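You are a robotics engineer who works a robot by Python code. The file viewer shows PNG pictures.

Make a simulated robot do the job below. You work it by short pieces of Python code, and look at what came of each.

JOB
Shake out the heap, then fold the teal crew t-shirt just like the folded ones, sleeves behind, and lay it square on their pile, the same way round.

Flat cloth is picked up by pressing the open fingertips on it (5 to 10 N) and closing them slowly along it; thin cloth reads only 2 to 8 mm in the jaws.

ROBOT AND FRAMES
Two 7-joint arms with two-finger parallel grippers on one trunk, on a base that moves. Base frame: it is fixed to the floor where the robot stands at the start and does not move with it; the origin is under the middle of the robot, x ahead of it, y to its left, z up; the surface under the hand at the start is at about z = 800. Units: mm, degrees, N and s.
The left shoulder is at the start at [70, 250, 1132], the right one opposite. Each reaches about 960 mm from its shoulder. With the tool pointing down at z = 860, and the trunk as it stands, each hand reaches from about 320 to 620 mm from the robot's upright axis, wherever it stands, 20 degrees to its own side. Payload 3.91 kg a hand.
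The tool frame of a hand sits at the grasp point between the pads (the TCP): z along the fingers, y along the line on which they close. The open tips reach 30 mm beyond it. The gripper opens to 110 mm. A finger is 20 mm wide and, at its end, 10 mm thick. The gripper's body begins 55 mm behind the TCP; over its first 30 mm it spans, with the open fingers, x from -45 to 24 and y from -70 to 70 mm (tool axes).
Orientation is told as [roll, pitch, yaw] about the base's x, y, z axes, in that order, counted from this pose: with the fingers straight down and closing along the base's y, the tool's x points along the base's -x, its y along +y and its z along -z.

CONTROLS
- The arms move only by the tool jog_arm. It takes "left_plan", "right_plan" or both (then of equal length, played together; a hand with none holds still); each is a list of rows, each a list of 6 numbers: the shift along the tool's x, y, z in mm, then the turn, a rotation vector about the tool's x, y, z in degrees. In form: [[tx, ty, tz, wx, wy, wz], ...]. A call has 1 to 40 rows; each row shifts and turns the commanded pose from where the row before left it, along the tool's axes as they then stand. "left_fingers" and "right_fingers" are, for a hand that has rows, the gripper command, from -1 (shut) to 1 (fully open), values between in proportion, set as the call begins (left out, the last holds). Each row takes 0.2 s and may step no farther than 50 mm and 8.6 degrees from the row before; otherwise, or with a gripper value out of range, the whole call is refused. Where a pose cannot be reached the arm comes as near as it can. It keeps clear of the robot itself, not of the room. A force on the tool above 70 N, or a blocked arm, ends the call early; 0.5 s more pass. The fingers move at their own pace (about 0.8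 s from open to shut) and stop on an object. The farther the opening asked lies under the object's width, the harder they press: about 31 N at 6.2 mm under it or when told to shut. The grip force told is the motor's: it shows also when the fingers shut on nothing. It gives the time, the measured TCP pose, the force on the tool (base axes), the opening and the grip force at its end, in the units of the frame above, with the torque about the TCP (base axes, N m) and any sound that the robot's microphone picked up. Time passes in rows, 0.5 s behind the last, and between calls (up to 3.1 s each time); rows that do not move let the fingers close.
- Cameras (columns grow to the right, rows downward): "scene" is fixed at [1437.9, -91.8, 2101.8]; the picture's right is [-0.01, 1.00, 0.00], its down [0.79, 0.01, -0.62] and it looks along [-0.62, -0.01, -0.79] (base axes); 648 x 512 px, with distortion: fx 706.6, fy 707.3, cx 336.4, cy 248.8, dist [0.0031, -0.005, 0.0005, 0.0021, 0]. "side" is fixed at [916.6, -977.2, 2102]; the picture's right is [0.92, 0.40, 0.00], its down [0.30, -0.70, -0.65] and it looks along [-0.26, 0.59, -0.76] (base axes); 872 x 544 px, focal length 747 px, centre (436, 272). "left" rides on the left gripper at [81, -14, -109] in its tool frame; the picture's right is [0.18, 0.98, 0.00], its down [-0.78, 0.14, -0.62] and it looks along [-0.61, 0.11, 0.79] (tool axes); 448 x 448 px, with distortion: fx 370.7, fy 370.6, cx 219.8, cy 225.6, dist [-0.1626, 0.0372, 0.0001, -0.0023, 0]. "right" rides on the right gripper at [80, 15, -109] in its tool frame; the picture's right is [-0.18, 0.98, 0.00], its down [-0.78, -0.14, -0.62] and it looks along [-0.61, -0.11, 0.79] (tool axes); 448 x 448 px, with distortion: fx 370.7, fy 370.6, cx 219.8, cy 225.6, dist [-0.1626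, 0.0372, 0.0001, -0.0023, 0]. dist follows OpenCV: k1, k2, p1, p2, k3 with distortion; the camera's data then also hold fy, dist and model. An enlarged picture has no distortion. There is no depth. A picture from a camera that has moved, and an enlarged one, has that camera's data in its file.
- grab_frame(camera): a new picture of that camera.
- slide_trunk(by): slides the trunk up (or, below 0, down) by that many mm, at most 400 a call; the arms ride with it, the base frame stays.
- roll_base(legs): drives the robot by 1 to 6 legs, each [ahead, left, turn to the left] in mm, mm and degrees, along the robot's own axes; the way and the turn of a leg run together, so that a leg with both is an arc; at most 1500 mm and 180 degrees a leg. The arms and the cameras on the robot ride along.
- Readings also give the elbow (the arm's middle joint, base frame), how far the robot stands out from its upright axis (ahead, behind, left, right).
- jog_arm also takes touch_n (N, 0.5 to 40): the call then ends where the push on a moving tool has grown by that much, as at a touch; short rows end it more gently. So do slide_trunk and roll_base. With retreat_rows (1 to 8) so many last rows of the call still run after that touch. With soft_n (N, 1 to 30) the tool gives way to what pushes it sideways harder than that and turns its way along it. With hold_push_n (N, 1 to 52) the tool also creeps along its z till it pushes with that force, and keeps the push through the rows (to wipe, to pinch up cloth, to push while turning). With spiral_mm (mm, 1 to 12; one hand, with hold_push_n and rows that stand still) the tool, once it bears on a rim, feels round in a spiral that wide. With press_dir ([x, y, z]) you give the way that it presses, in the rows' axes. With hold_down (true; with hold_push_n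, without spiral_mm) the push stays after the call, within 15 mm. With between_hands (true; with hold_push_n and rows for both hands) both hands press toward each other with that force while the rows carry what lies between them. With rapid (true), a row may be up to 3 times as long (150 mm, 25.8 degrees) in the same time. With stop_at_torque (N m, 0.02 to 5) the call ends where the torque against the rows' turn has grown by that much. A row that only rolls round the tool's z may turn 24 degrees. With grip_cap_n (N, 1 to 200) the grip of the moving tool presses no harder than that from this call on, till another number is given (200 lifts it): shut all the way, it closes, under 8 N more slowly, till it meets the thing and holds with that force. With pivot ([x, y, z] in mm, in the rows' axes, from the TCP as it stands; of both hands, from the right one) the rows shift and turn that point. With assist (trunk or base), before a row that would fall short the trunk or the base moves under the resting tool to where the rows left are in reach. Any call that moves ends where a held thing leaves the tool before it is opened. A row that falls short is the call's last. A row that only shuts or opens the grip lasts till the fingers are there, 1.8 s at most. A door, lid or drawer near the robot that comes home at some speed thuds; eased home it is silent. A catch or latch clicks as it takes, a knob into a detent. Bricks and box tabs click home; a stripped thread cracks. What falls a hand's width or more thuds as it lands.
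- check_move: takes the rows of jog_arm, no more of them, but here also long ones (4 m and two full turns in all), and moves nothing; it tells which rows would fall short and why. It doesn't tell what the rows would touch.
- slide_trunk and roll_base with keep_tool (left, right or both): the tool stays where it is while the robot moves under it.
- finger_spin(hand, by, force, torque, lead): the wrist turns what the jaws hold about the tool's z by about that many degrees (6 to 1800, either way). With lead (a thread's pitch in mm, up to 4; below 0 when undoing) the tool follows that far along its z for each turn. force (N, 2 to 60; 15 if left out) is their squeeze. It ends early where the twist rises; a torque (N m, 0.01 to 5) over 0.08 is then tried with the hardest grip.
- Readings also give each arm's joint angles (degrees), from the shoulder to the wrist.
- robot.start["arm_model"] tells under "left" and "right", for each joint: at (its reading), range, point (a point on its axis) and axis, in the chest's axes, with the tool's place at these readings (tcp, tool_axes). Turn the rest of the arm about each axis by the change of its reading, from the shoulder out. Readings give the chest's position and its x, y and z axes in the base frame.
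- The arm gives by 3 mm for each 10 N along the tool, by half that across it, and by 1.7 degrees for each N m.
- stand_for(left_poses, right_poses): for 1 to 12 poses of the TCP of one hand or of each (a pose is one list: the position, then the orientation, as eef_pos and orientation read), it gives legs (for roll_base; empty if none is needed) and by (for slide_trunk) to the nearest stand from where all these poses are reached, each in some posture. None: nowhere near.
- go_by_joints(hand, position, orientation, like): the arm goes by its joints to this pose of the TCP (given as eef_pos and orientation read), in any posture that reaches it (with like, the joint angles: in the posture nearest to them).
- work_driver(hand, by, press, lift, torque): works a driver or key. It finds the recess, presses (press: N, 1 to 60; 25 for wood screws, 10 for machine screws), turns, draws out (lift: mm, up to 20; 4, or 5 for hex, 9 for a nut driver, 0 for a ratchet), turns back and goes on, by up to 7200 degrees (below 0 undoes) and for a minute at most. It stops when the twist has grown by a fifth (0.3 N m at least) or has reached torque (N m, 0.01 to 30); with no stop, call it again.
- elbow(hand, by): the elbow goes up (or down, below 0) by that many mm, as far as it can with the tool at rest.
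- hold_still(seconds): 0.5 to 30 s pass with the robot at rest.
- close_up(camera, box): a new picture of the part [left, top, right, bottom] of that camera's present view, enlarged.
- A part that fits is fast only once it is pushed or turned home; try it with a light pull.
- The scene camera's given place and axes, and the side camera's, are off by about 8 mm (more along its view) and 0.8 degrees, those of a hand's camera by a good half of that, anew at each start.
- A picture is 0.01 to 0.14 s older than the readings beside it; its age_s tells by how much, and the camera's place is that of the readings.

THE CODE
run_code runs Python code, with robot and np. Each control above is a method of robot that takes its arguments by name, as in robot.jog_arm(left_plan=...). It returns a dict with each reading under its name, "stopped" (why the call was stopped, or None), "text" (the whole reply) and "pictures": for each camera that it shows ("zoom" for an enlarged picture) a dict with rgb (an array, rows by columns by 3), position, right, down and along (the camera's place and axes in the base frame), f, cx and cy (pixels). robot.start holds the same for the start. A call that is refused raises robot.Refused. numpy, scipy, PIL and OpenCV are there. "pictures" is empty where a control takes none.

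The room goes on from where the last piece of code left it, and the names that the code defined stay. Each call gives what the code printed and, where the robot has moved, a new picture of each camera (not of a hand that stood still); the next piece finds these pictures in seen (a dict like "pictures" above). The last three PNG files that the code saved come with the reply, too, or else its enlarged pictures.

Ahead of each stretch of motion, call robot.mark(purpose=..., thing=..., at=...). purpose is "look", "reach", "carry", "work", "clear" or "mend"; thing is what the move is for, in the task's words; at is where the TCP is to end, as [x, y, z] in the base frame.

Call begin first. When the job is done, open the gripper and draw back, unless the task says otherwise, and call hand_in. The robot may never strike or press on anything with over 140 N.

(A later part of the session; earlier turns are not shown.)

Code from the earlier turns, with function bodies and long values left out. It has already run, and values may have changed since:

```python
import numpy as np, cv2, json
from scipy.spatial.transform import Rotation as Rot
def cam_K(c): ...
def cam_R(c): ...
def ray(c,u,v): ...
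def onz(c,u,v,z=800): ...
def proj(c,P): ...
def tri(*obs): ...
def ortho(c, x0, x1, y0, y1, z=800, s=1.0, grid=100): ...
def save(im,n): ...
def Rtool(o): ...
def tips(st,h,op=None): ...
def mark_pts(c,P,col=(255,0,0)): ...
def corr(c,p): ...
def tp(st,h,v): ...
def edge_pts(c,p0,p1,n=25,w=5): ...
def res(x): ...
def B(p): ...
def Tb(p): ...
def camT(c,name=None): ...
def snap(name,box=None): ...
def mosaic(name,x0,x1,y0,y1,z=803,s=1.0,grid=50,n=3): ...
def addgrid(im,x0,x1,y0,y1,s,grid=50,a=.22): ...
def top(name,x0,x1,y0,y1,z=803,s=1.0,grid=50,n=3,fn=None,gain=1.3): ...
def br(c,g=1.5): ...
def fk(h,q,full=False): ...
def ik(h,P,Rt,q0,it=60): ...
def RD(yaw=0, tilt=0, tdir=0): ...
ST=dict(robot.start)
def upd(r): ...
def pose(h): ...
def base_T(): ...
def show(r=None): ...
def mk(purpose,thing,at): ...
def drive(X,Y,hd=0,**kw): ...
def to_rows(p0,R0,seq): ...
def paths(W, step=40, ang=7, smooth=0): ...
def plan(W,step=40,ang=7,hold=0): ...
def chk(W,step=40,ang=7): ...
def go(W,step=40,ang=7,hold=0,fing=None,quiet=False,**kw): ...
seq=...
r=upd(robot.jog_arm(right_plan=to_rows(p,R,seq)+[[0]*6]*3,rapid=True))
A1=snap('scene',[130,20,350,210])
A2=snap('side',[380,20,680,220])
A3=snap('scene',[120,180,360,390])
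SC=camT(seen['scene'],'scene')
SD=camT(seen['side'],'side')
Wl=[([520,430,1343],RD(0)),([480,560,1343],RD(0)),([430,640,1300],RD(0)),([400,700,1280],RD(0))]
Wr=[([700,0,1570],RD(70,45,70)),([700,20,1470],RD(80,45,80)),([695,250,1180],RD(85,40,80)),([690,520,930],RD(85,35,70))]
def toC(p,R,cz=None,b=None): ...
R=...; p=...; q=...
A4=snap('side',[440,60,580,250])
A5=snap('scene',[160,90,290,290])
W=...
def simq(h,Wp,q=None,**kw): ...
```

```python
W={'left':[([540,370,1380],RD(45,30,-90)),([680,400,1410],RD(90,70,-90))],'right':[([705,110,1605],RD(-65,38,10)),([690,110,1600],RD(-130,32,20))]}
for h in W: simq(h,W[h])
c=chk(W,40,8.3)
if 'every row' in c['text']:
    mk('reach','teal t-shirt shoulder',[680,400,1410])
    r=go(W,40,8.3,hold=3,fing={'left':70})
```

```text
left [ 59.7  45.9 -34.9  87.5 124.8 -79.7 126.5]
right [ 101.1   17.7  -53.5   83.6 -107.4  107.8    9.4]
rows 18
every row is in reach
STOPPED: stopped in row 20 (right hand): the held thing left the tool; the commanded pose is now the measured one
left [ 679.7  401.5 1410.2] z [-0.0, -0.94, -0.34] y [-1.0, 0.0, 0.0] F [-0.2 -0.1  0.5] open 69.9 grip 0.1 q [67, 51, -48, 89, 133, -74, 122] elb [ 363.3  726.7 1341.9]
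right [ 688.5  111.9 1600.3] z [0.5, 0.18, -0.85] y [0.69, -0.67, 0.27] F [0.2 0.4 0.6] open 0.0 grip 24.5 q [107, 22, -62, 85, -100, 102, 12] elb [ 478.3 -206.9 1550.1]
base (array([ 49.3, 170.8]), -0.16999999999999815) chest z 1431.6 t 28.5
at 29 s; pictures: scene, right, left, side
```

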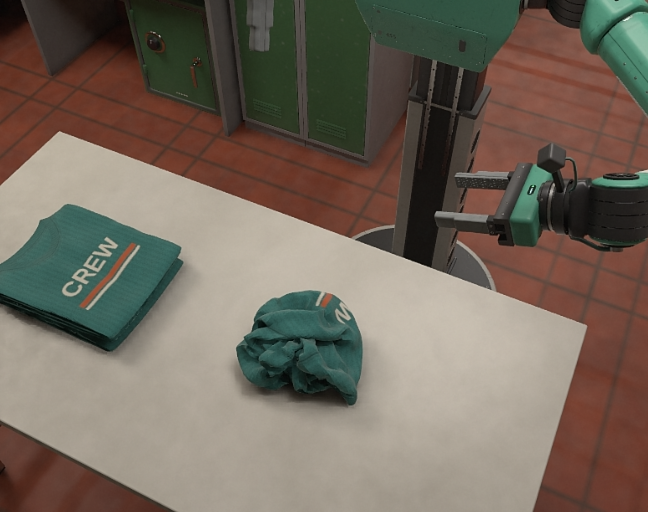

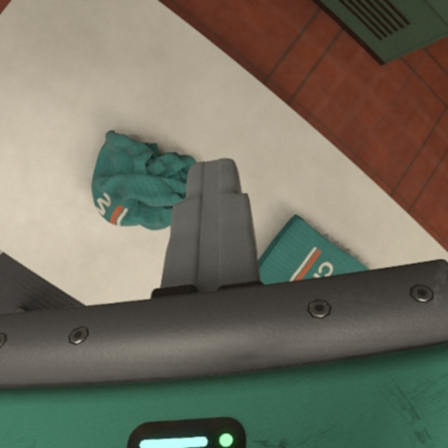

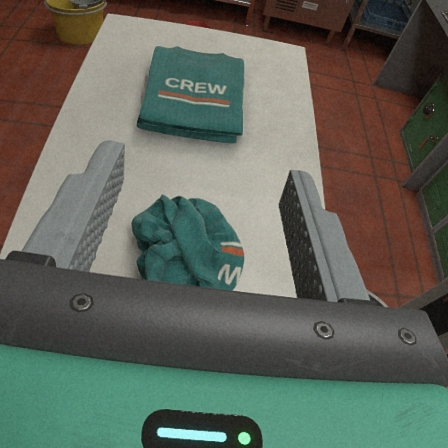

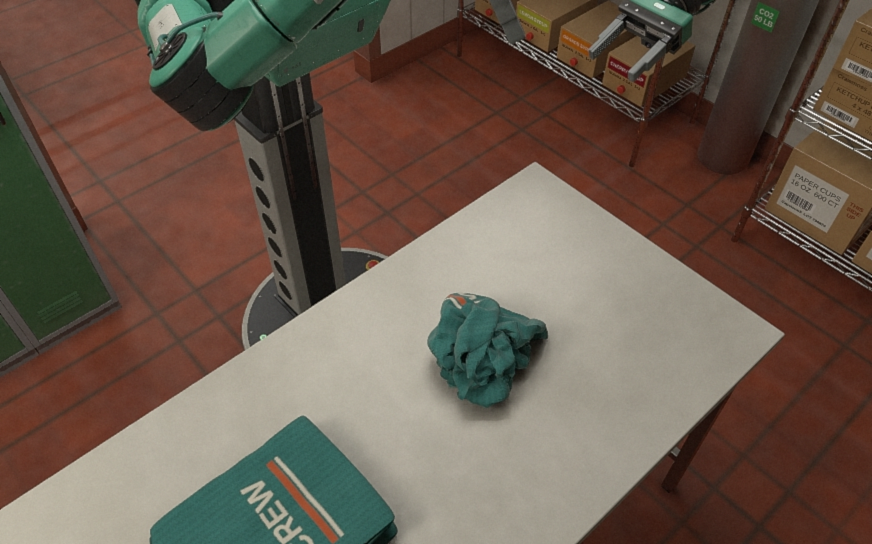

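```python
H1=snap('scene',[225,283,375,412]);H2=snap('side',[405,283,575,415]);H3=snap('left',[125,35,260,155])
save(br(H1,1.7),'a.png');save(br(H2,1.7),'b.png');save(br(H3,1.7),'c.png');PILE_L=H3
```

```text
at 30 s; pictures: a.png, b.png, c.png
```

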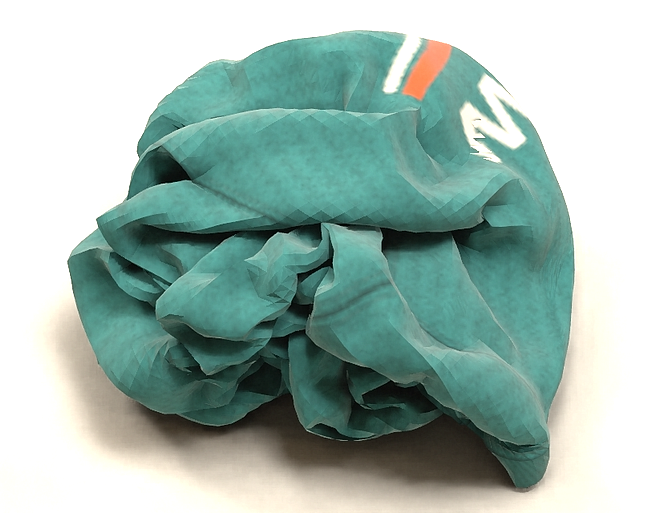

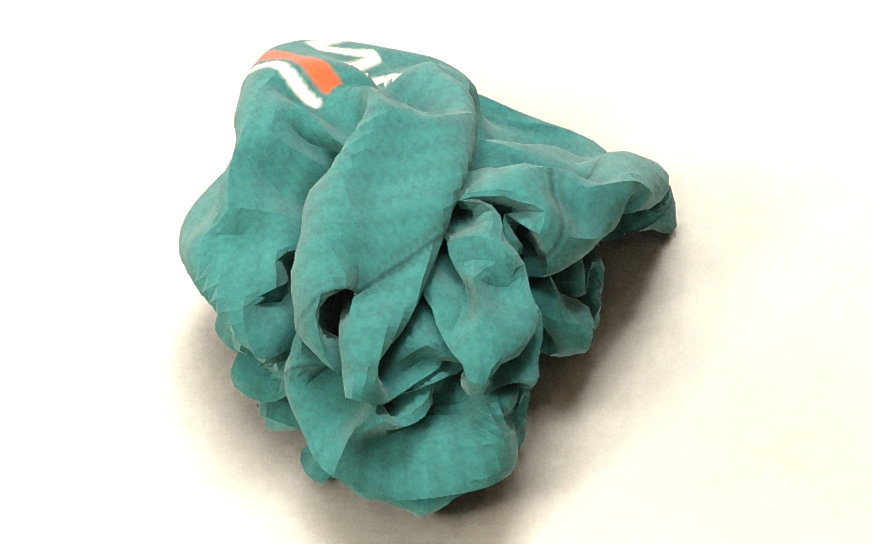

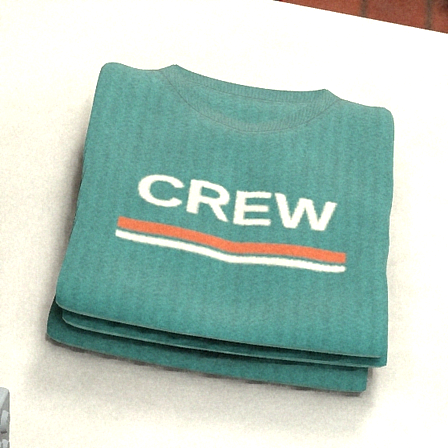

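```python
H4=snap('left',[120,180,250,295]);H5=snap('right',[85,120,200,235])
save(br(H4,1.7),'a.png');save(br(H5,1.5),'b.png')
save(addgrid(ortho(PILE_L,500,900,-650,-170,855,1.8,0),500,900,-650,-170,1.8),'c.png')
```

```text
at 30 s; pictures: a.png, b.png, c.png
```

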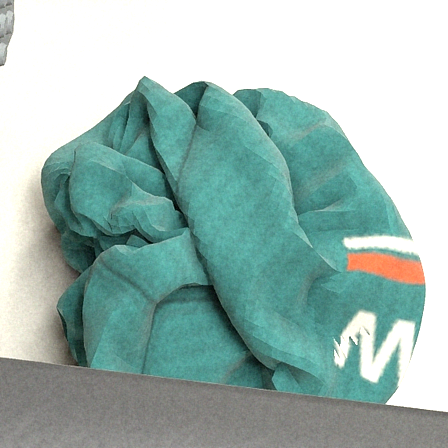

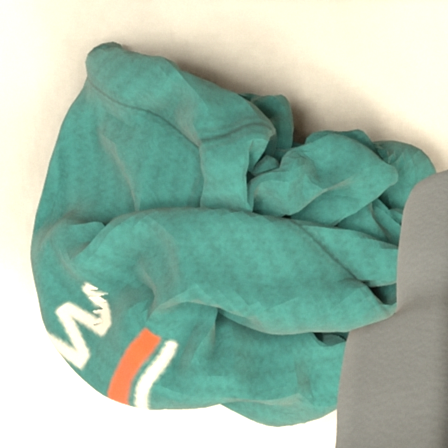

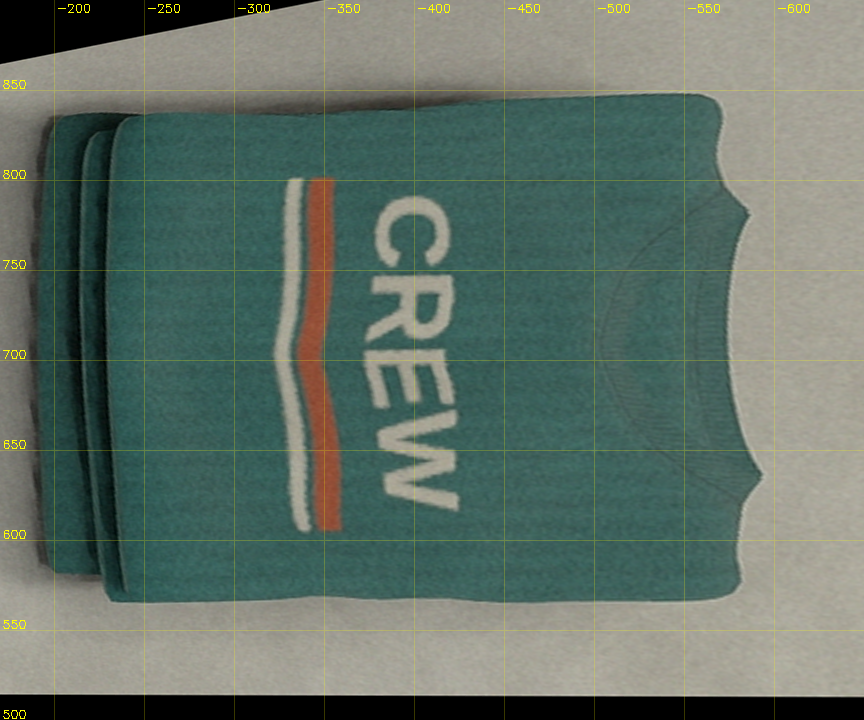

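```python
print('junction',tri((H1,390,284),(H2,550,170),(H4,157,300),(H5,200,140)))
print('junction sc/sd',tri((H1,390,284),(H2,550,170)))
print('back seam end',tri((H1,312,316),(H2,555,255),(H4,100,262),(H5,270,125)))
print('neck tip',tri((H1,530,488),(H2,670,232)))
print('neck bump',tri((H1,530,410),(H2,635,160),(H5,105,70)))
print('sleeve end',tri((H1,380,230),(H2,475,172),(H4,210,287),(H5,205,208)))
print('roll',tri((H1,415,112),(H2,350,92),(H5,160,308)))
G1=snap('scene',[280,330,370,410]);G2=snap('side',[475,300,560,365]);G3=snap('right',[95,122,170,197])
save(br(G1,1.7),'a.png');save(br(G2,1.7),'b.png');save(br(G3,1.5),'c.png')
```

```text
junction (array([711.1, 188.5, 913.7]), [3.1, 4.0, 7.8, 10.5])
junction sc/sd (array([712.3, 188. , 908.8]), [0.2, 0.2])
back seam end (array([742.2, 162.3, 904. ]), [1.6, 5.2, 5.9, 10.9])
neck tip (array([728.6, 273.1, 794. ]), [1.3, 1.3])
neck bump (array([707.3, 266.6, 838.9]), [3.6, 2.1, 4.3])
sleeve end (array([682. , 167.5, 901.1]), [0.5, 4.0, 5.8, 8.8])
roll (array([612.4, 155.5, 901.9]), [2.8, 2.7, 5.2])
at 30 s; pictures: a.png, b.png, c.png
```

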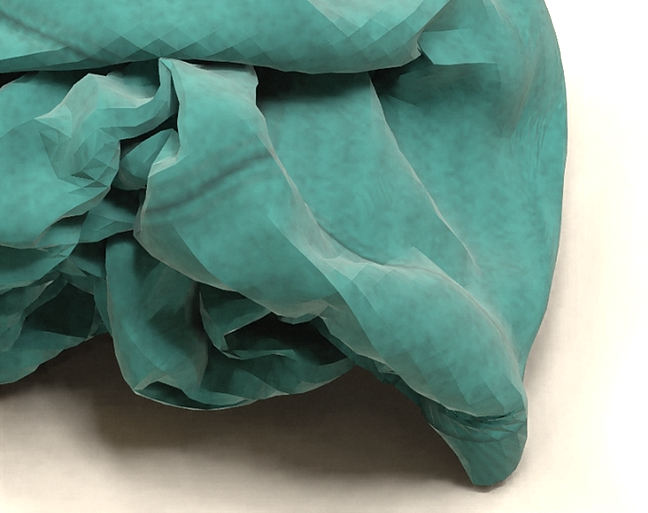

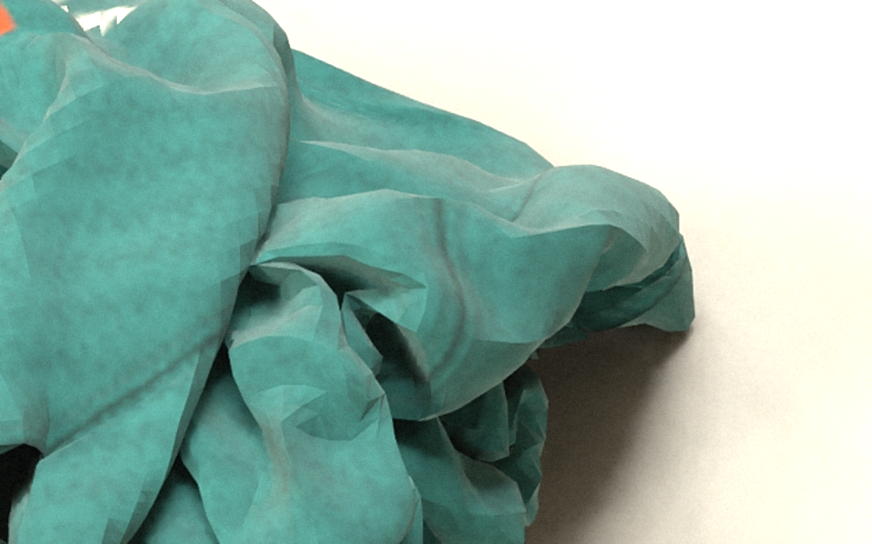

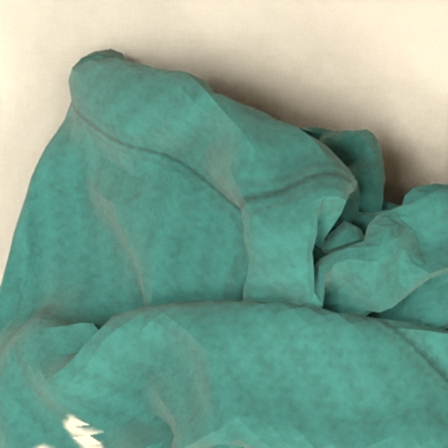

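```python
print(onz(G1,335,243,890),onz(G1,440,275,865), onz(G1,315,140,885))
print(tri((G1,400,263),(G2,535,182)),tri((G1,372,75),(G2,305,142)))
W={'right':[([705,160,1250],RD(-120,8,20)),([716,184,985],RD(-120))]}
simq('right',W['right']+[([716,184,890],RD(-120))])
c=chk({'right':W['right']+[([716,184,890],RD(-120))]},48)
if 'every row' in c['text']:
    mk('mend','teal t-shirt shoulder',[716,184,895])
    r=go(W,48,fing={'right':75})
```

```text
[720.3 213.9 890. ] [703.6 241.5 865. ] [688.  191.3 885. ]
(array([708.7, 230.6, 873.2]), [0.6, 0.6]) (array([660.9, 195.7, 879.3]), [4.1, 4.1])
right [  58.7   -2.9  -88.3   37.4 -112.5   67.7  -15.9]
rows 16
every row is in reach
left [ 679.4  400.9 1410.3] z [-0.0, -0.94, -0.34] y [-1.0, 0.0, 0.0] F [-0.2 -0.1  0.5] open 69.9 grip 0.1 q [67, 51, -48, 89, 133, -73, 122] elb [ 363.3  726.7 1341.9]
right [715.9 182.7 984.9] z [-0.0, 0.0, -1.0] y [0.87, -0.5, -0.0] F [0.6 0.6 1.6] open 75.4 grip 0.1 q [66, 6, -88, 58, -111, 77, -6] elb [ 484.1  -97.3 1268. ]
base (array([ 49.3, 170.8]), -0.16999999999999815) chest z 1431.6 t 33.6
at 34 s; pictures: scene, right, side
```

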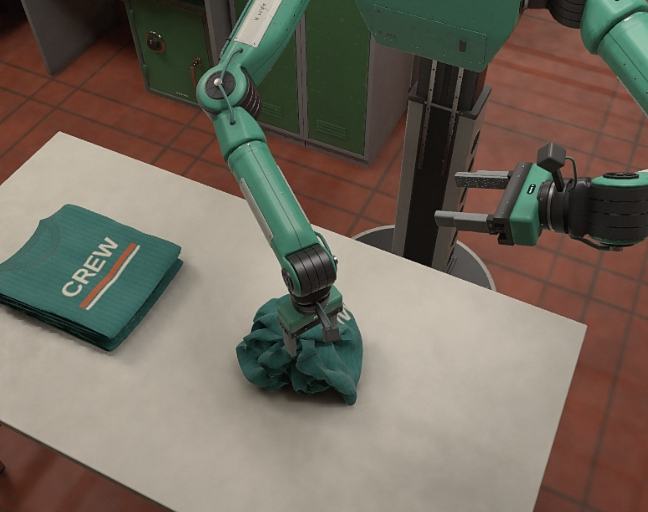

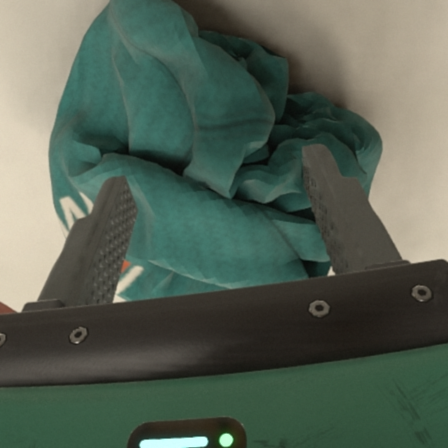

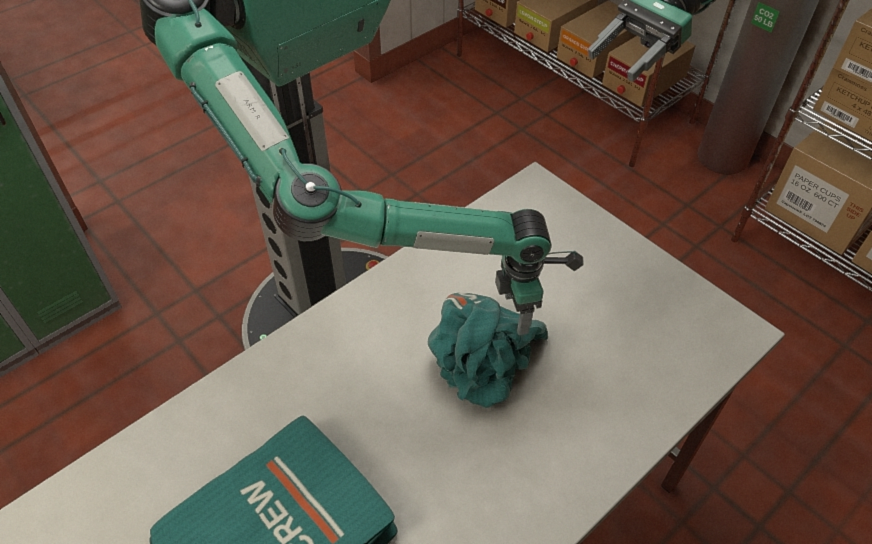

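```python
r=go({'right':[([722,185,930],RD(-120)),([722,185,892],RD(-120))]},step=[30,14],hold=1,quiet=True)
a=snap('right');print(ST['right_contact_force'])
r=upd(robot.jog_arm(right_plan=[[0]*6]*2,right_fingers=-1));show(r)
save(br(a,1.2),'a.png')
```

```text
[0.6, 0.3, 1.5]
left [ 679.9  401.5 1410. ] z [-0.0, -0.94, -0.34] y [-1.0, 0.0, 0.0] F [0.  0.  0.2] open 69.9 grip 0.0 q [67, 51, -48, 89, 133, -73, 122] elb [ 363.3  726.7 1341.9]
right [723.2 184.7 892.1] z [-0.0, -0.01, -1.0] y [0.86, -0.5, 0.0] F [0.5 0.9 1.5] open 6.9 grip 24.8 q [60, -2, -90, 39, -112, 68, -15] elb [ 464.   -41.7 1232. ]
base (array([ 49.3, 170.8]), -0.16999999999999815) chest z 1431.6 t 38.3
at 38 s; pictures: scene, right, side, a.png
```

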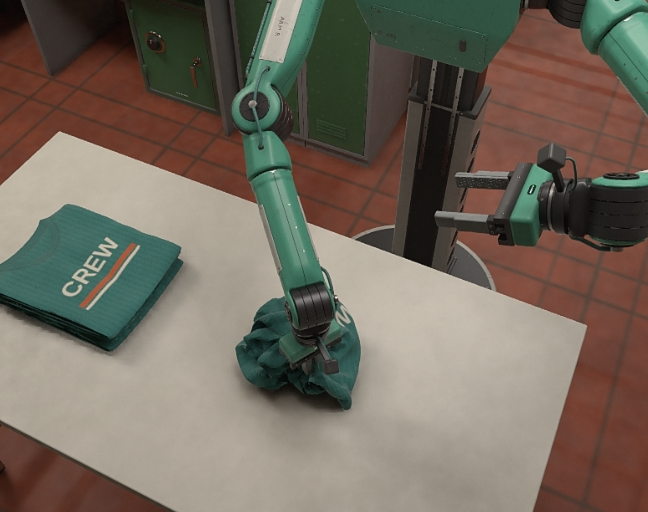

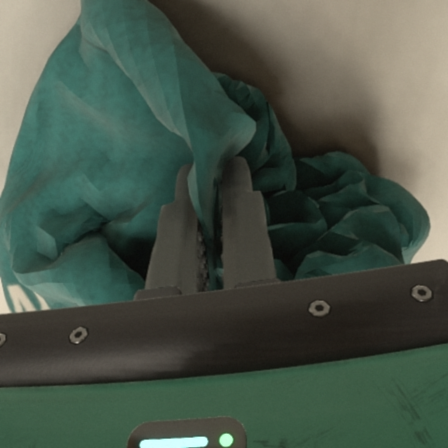

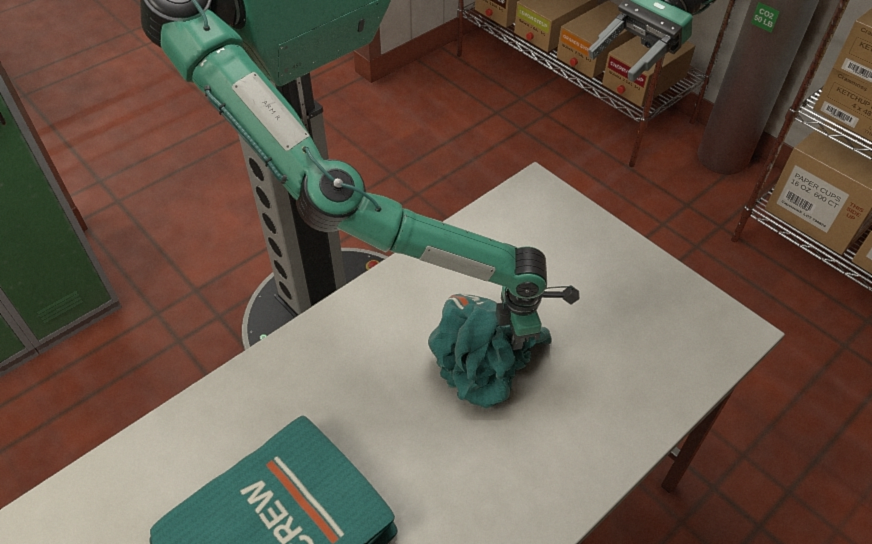

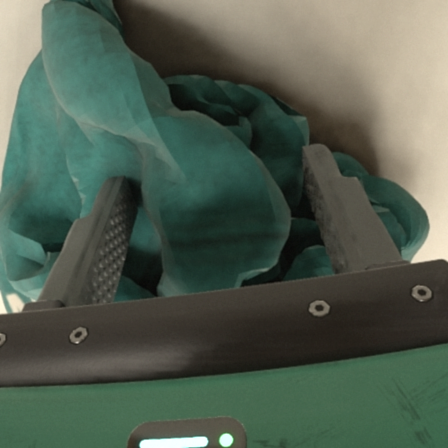

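```python
W={'right':[([710,150,1250],RD(-105,8,20)),([700,100,1660],RD(-90,38,10))],'left':[([690,420,1350],RD(90,70,-90)),([700,420,1290],RD(90,70,-90))]}
for h in W: simq(h,W[h])
c=chk(W,40)
if 'every row' in c['text']:
    mk('work','teal t-shirt: lift and shake out',[700,100,1660])
    r=go(W,40,hold=3)
```

```text
right [ 114.9   20.2  -67.7   78.7 -101.7   99.7  -33. ]
left [ 57.1  49.9 -49.4  80.9 132.7 -73.6 107.6]
rows 20
every row is in reach
left [ 698.5  417.7 1290.8] z [-0.0, -0.94, -0.34] y [-1.0, 0.0, -0.0] F [-0.2 -0.2  0.3] open 69.9 grip 0.0 q [57, 50, -48, 83, 132, -73, 109] elb [ 350.   719.3 1294. ]
right [ 697.8   95.5 1659.2] z [0.6, 0.11, -0.79] y [0.8, -0.03, 0.61] F [ 0.1  0.2 -1.4] open 6.4 grip 23.5 q [115, 22, -67, 81, -101, 101, -32] elb [ 458.5 -208.5 1598.9]
base (array([ 49.3, 170.8]), -0.16999999999999815) chest z 1430.9 t 44.0
at 44 s; pictures: scene, right, left, side
```

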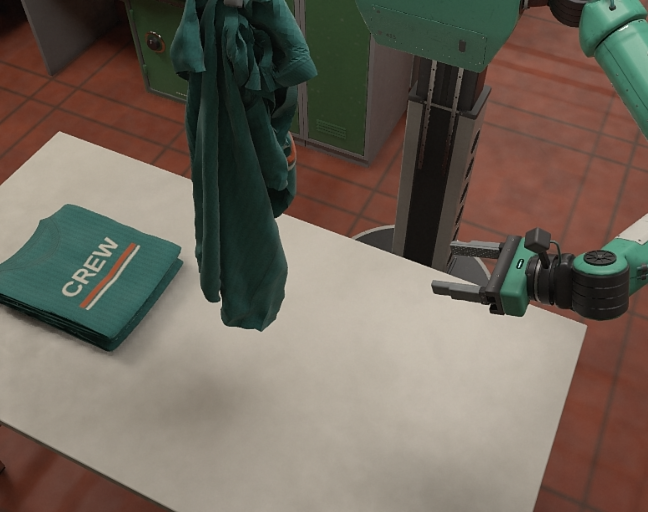

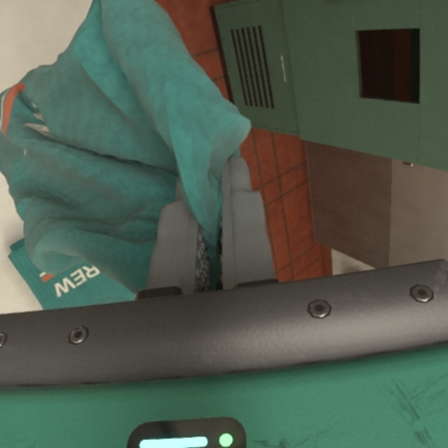

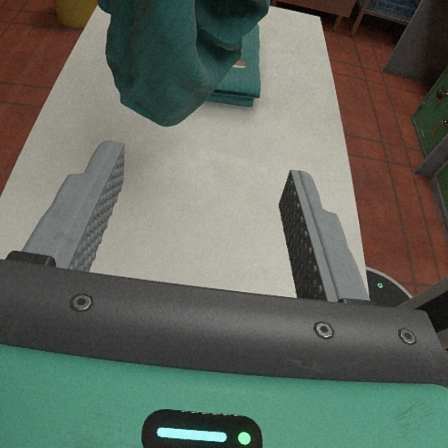

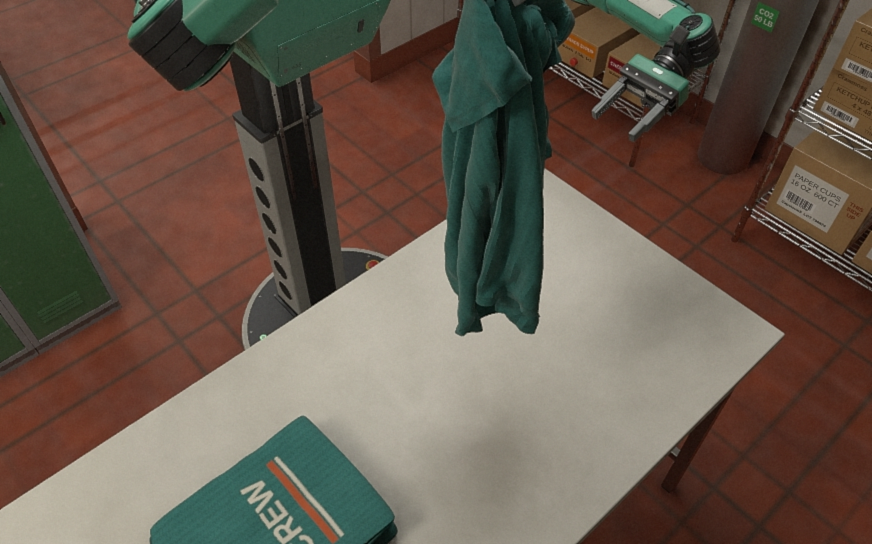

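```python
A1=snap('scene',[150,0,340,150]);A2=snap('side',[400,0,620,140]);A3=snap('scene',[120,130,380,340])
save(br(A1,1.9),'a.png');save(br(A2,1.9),'b.png');save(br(A3,1.9),'c.png')
```

```text
at 46 s; pictures: a.png, b.png, c.png
```

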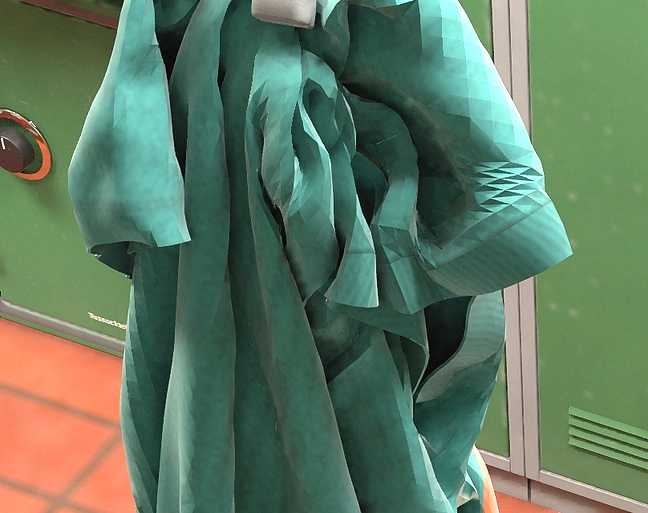

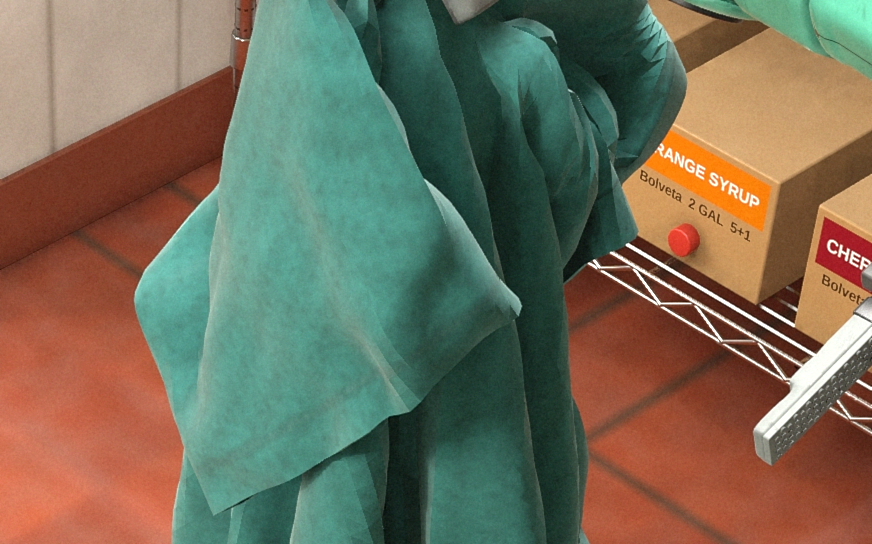

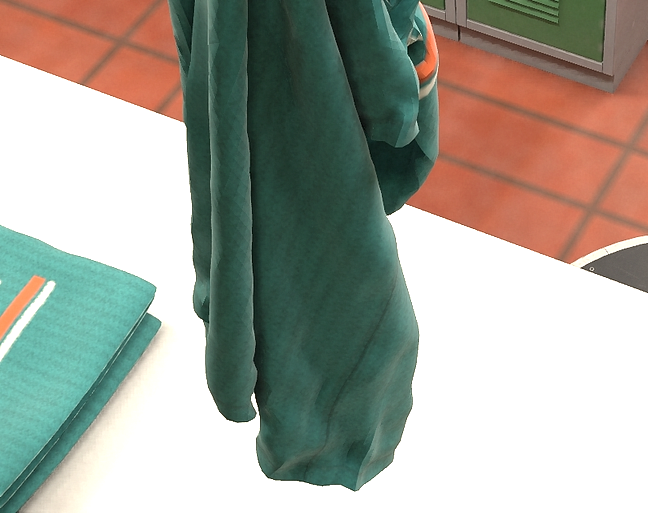

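```python
p,R=pose('right')
seq=[(p+np.array(d,float),R) for d in ([0,0,-120],[20,10,10],[-20,-10,-120],[20,10,10],[-20,-10,-120],[20,10,10],[0,0,-60])]
r=upd(robot.jog_arm(right_plan=to_rows(p,R,seq)+[[0]*6]*4,right_fingers=-1,rapid=True));show(r)
A1=snap('scene',[130,0,360,180]);A2=snap('side',[380,0,660,180]);A3=snap('scene',[120,160,380,370])
save(br(A1,1.9),'a.png');save(br(A2,1.9),'b.png');save(br(A3,1.9),'c.png')
```

```text
left [ 698.7  417.3 1290.7] z [-0.0, -0.94, -0.34] y [-1.0, 0.0, 0.0] F [ 0.  -0.1  0.6] open 69.9 grip 0.1 q [56, 50, -48, 83, 132, -73, 109] elb [ 350.   719.5 1295.1]
right [ 698.2   95.4 1598.4] z [0.61, 0.11, -0.79] y [0.79, -0.04, 0.61] F [ 0.2  0.1 -1.7] open 6.4 grip 23.2 q [110, 25, -68, 89, -104, 98, -28] elb [ 466.2 -228.  1563. ]
base (array([ 49.3, 170.7]), -0.16999999999999815) chest z 1431.9 t 49.1
at 51 s; pictures: scene, right, side, a.png, b.png, c.png
```

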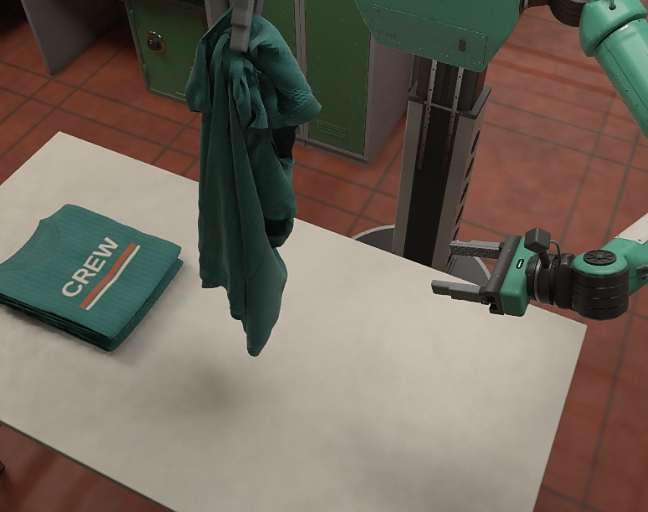

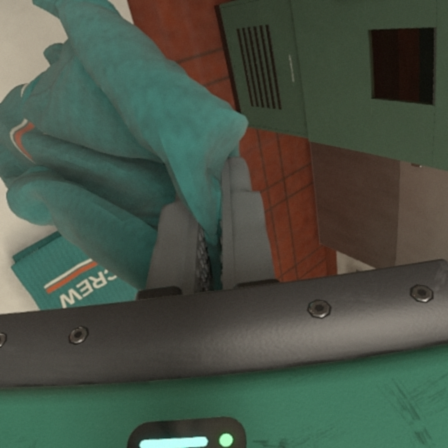

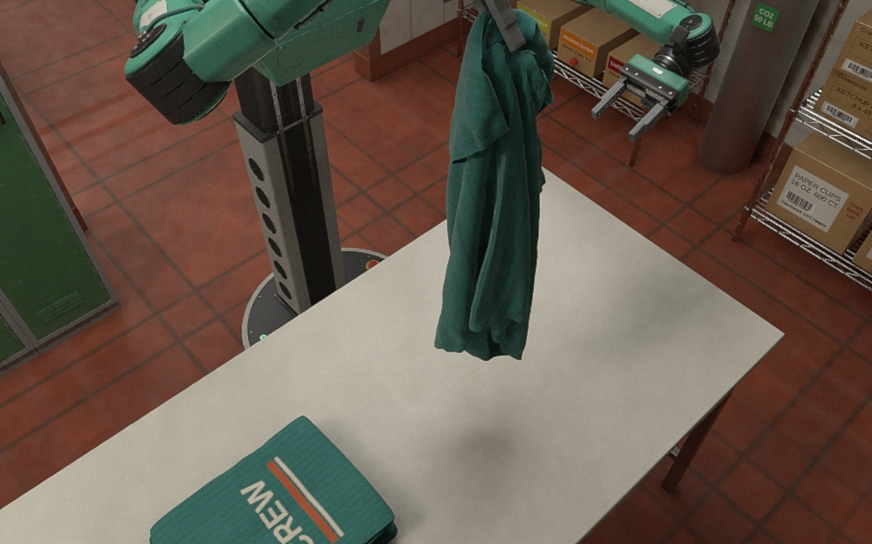

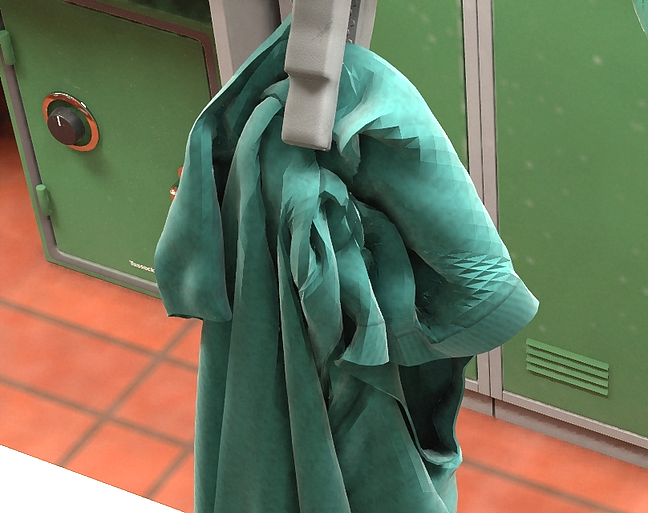

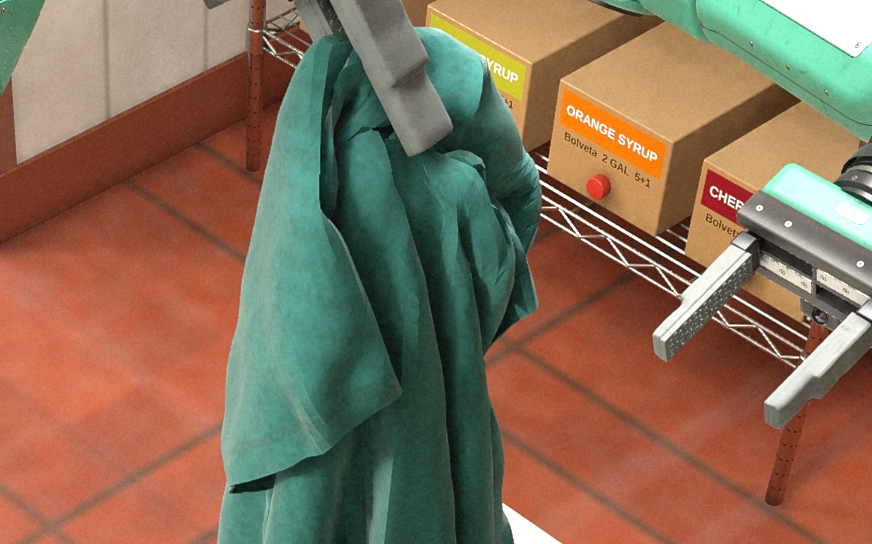

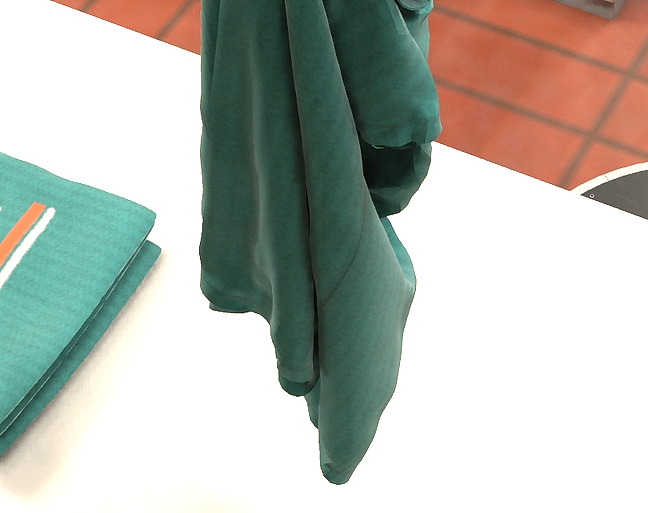

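```python
A1=snap('scene',[220,125,340,260]);A2=snap('side',[470,80,600,240]);A3=snap('left')
save(br(A1,2.3),'a.png');save(br(A2,2.1),'b.png');save(br(A3,1.6),'c.png')
```

```text
at 52 s; pictures: a.png, b.png, c.png
```

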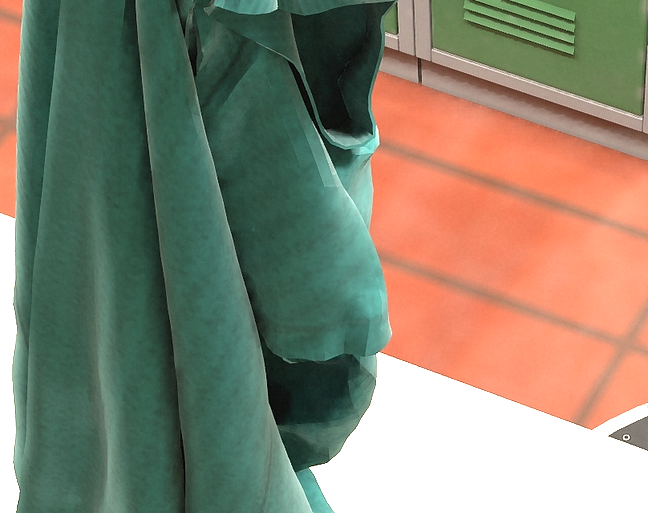

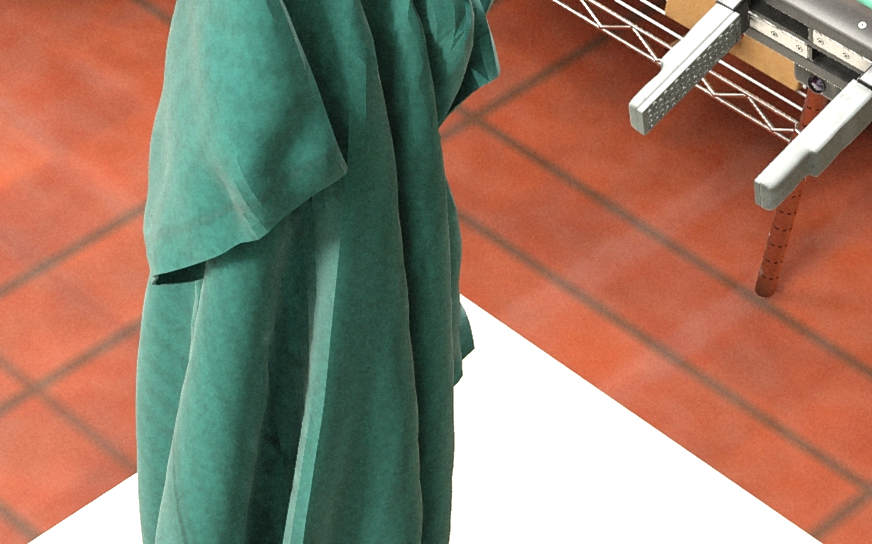

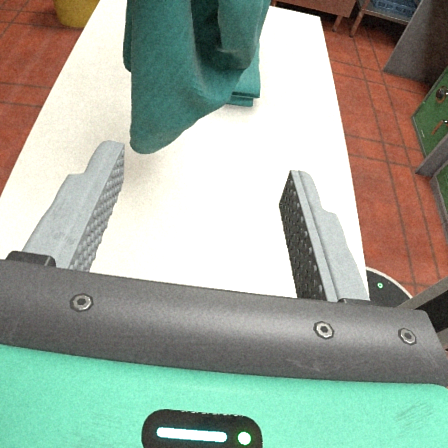

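```python
for uv in ((345,145),(388,345),(320,465)):
    print([onz(A1,*uv,z).round() for z in (1450,1400,1350,1300,1250)])
print(tri((A1,388,345),(A2,472,348)))
W={'left':[([680,340,1380],RD(90,88,-90))]}
mk('reach','teal t-shirt, second shoulder',[680,340,1380])
r=go(W,35,hold=1)
A3=snap('left');save(br(A3,1.8),'c.png')
```

```text
[array([ 757.,  172., 1450.]), array([ 712.,  145., 1400.]), array([ 667.,  119., 1350.]), array([ 622.,   92., 1300.]), array([ 577.,   66., 1250.])]
[array([ 832.,  228., 1450.]), array([ 793.,  206., 1400.]), array([ 754.,  183., 1350.]), array([ 715.,  161., 1300.]), array([ 676.,  139., 1250.])]
[array([ 886.,  232., 1450.]), array([ 851.,  210., 1400.]), array([ 816.,  188., 1350.]), array([ 781.,  166., 1300.]), array([ 746.,  144., 1250.])]
(array([ 735.3,  171. , 1320.5]), [3.4, 3.4])
left [ 679.2  340.8 1380.8] z [0.0, -1.0, -0.03] y [-1.0, -0.0, -0.0] F [-0.3 -0.3  0.5] open 69.9 grip 0.1 q [54, 45, -42, 92, 141, -61, 113] elb [ 363.3  698.1 1274. ]
right [ 698.1   95.8 1598.5] z [0.61, 0.11, -0.79] y [0.79, -0.04, 0.61] F [ 0.2  0.1 -1.4] open 6.4 grip 22.7 q [110, 25, -68, 89, -104, 98, -28] elb [ 466.2 -228.  1563. ]
base (array([ 49.3, 170.8]), -0.16999999999999815) chest z 1432.0 t 53.3
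at 53 s; pictures: scene, left, side, c.png
```

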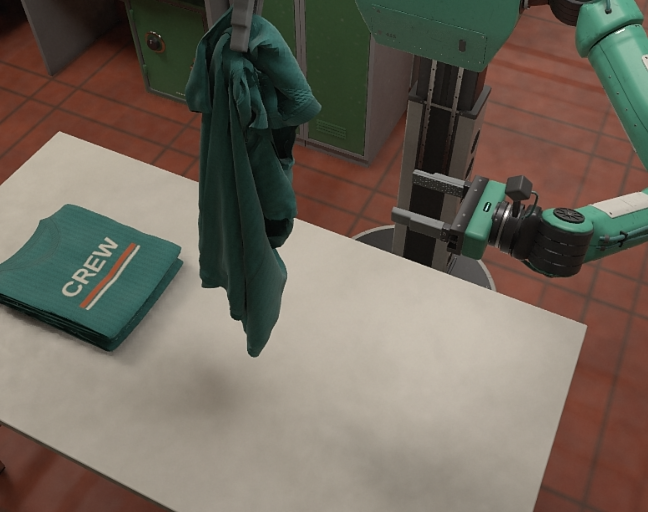

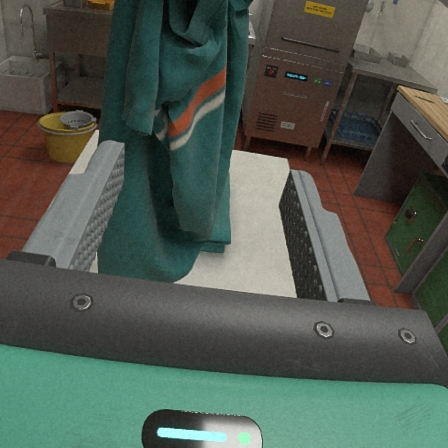

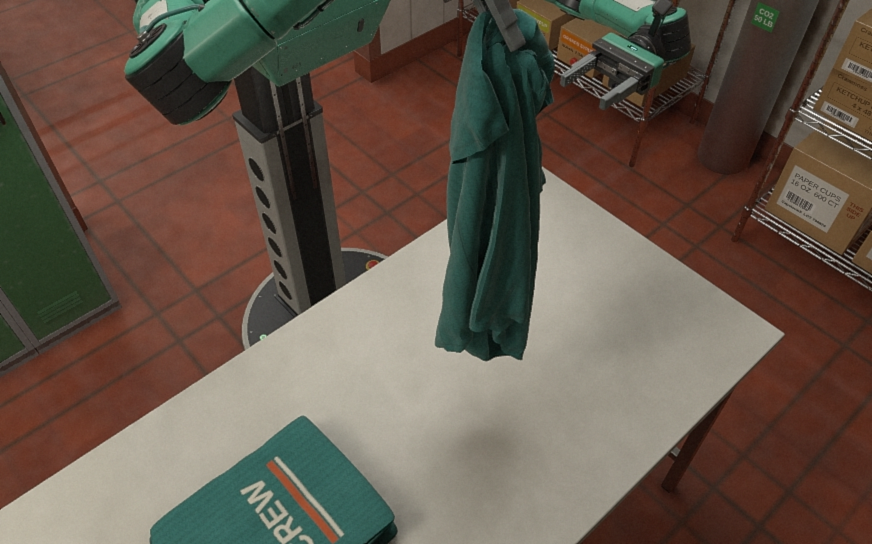

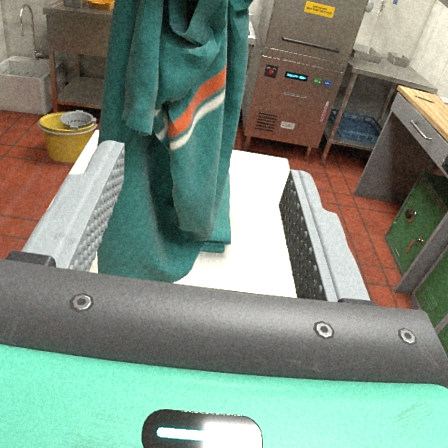

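```python
A4=snap('left',[100,0,260,160]);A5=snap('left',[90,100,260,290]);A6=snap('scene',[235,140,315,235])
save(br(A4,1.9),'a.png');save(br(A5,1.9),'b.png');save(br(A6,2.4),'c.png')
```

```text
at 53 s; pictures: a.png, b.png, c.png
```

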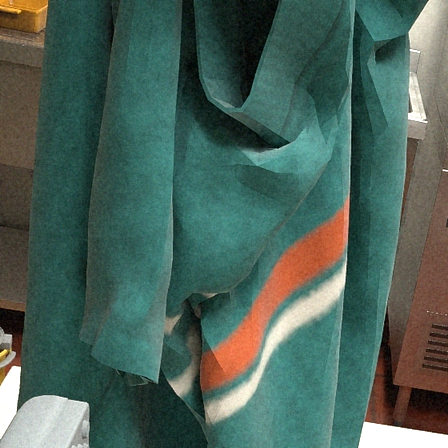

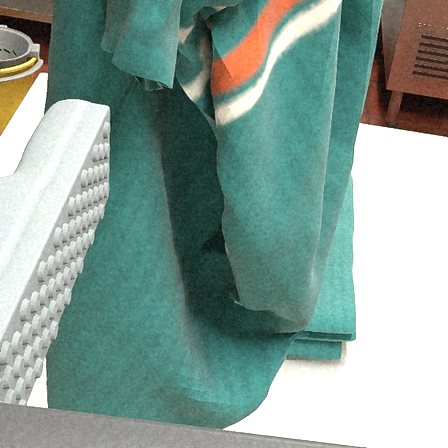

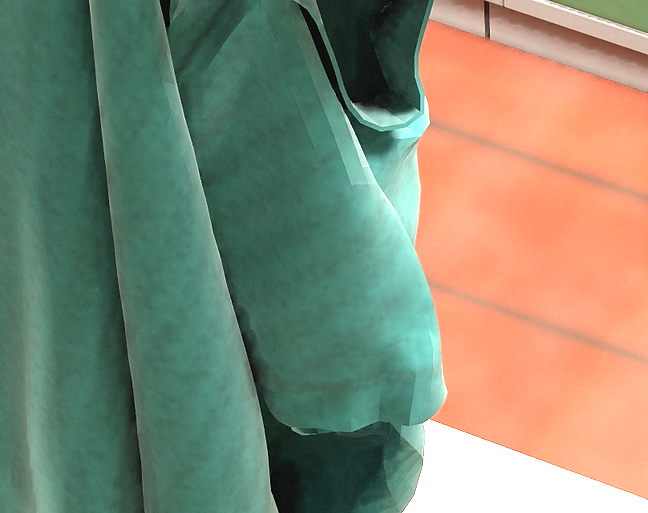

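```python
def curve_tri(ca,pa,cb,pb):
    pb=np.array(pb,float);t=np.linspace(0,len(pb)-1,300);q=np.stack([np.interp(t,range(len(pb)),pb[:,i]) for i in (0,1)],1)
    for u in pa:
        best=min((tri((ca,*u),(cb,*v)) for v in q),key=lambda r:r[1][0]);print(u,best)
sil=[(295,0),(350,120),(375,185),(415,250),(438,320),(447,395)]
curve_tri(A6,sil,A4,[(160,-150),(158,0),(150,150),(140,300),(135,375)])
curve_tri(A6,sil,A4,[(180,-150),(178,0),(173,150),(168,300),(158,383)])
print('collar low',tri((A6,385,128),(A4,232,110)))
print('collar flap',[onz(camT(seen['scene'],'scene'),321,110,z) for z in (1480,1510)], tri((camT(seen['scene'],'scene'),321,110),(camT(seen['side'],'side'),553,62)))
```

```text
(295, 0) (array([ 738.5,  138. , 1457.4]), [3.7, 3.7])
(350, 120) (array([ 737.9,  152. , 1427.3]), [0.1, 0.1])
(375, 185) (array([ 737. ,  157.5, 1406. ]), [0.1, 0.1])
(415, 250) (array([ 735.7,  167.4, 1385.4]), [0.0, 0.0])
(438, 320) (array([ 735.3,  173. , 1361.3]), [0.0, 0.0])
(447, 395) (array([ 735.6,  174.7, 1332.9]), [0.0, 0.0])
(295, 0) (array([ 735.1,  136.5, 1456.8]), [1.6, 1.6])
(350, 120) (array([ 732.7,  148.8, 1421.5]), [0.1, 0.1])
(375, 185) (array([ 731.3,  154.1, 1399.4]), [0.1, 0.1])
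(415, 250) (array([ 729.3,  163.7, 1377.9]), [0.0, 0.0])
(438, 320) (array([ 727.8,  168.7, 1352. ]), [0.0, 0.0])
(447, 395) (array([ 728.8,  170.9, 1324.3]), [0.0, 0.0])
collar low (array([ 714.7,  148.1, 1401.1]), [1.1, 1.1])
collar flap [array([ 672.5,  182.6, 1480. ]), array([ 704.9,  198.7, 1510. ])] (array([ 699.2,  195.1, 1502.3]), [1.8, 1.8])
at 53 s; pictures: none, as the robot has not moved
```

```python
W={'left':[([744,235,1385],RD(90,85,-90))]}
mk('reach','teal t-shirt, second sleeve',[745,148,1385])
r=go(W,35,fing={'left':48},quiet=True)
A4=snap('left');save(mark_pts({**A4,'rgb':br(A4,1.7)},[[737,157,1406],[735,167,1385],[735,173,1361],[735,175,1333]]),'a.png');show()
```

```text
left [ 745.3  233.9 1383.8] z [0.0, -1.0, -0.09] y [-1.0, -0.0, 0.0] F [-0.2 -0.2  0.3] open 48.1 grip 0.1 q [64, 31, -50, 79, 134, -58, 116] elb [ 441.1  614.8 1292. ]
right [ 698.5   94.5 1598.3] z [0.61, 0.11, -0.79] y [0.79, -0.04, 0.61] F [ 0.  -0.1 -1.4] open 6.4 grip 23.5 q [110, 25, -68, 89, -104, 98, -28] elb [ 466.2 -228.  1563. ]
base (array([ 49.3, 170.8]), -0.16999999999999815) chest z 1431.2 t 55.2
at 56 s; pictures: scene, left, side, a.png
```

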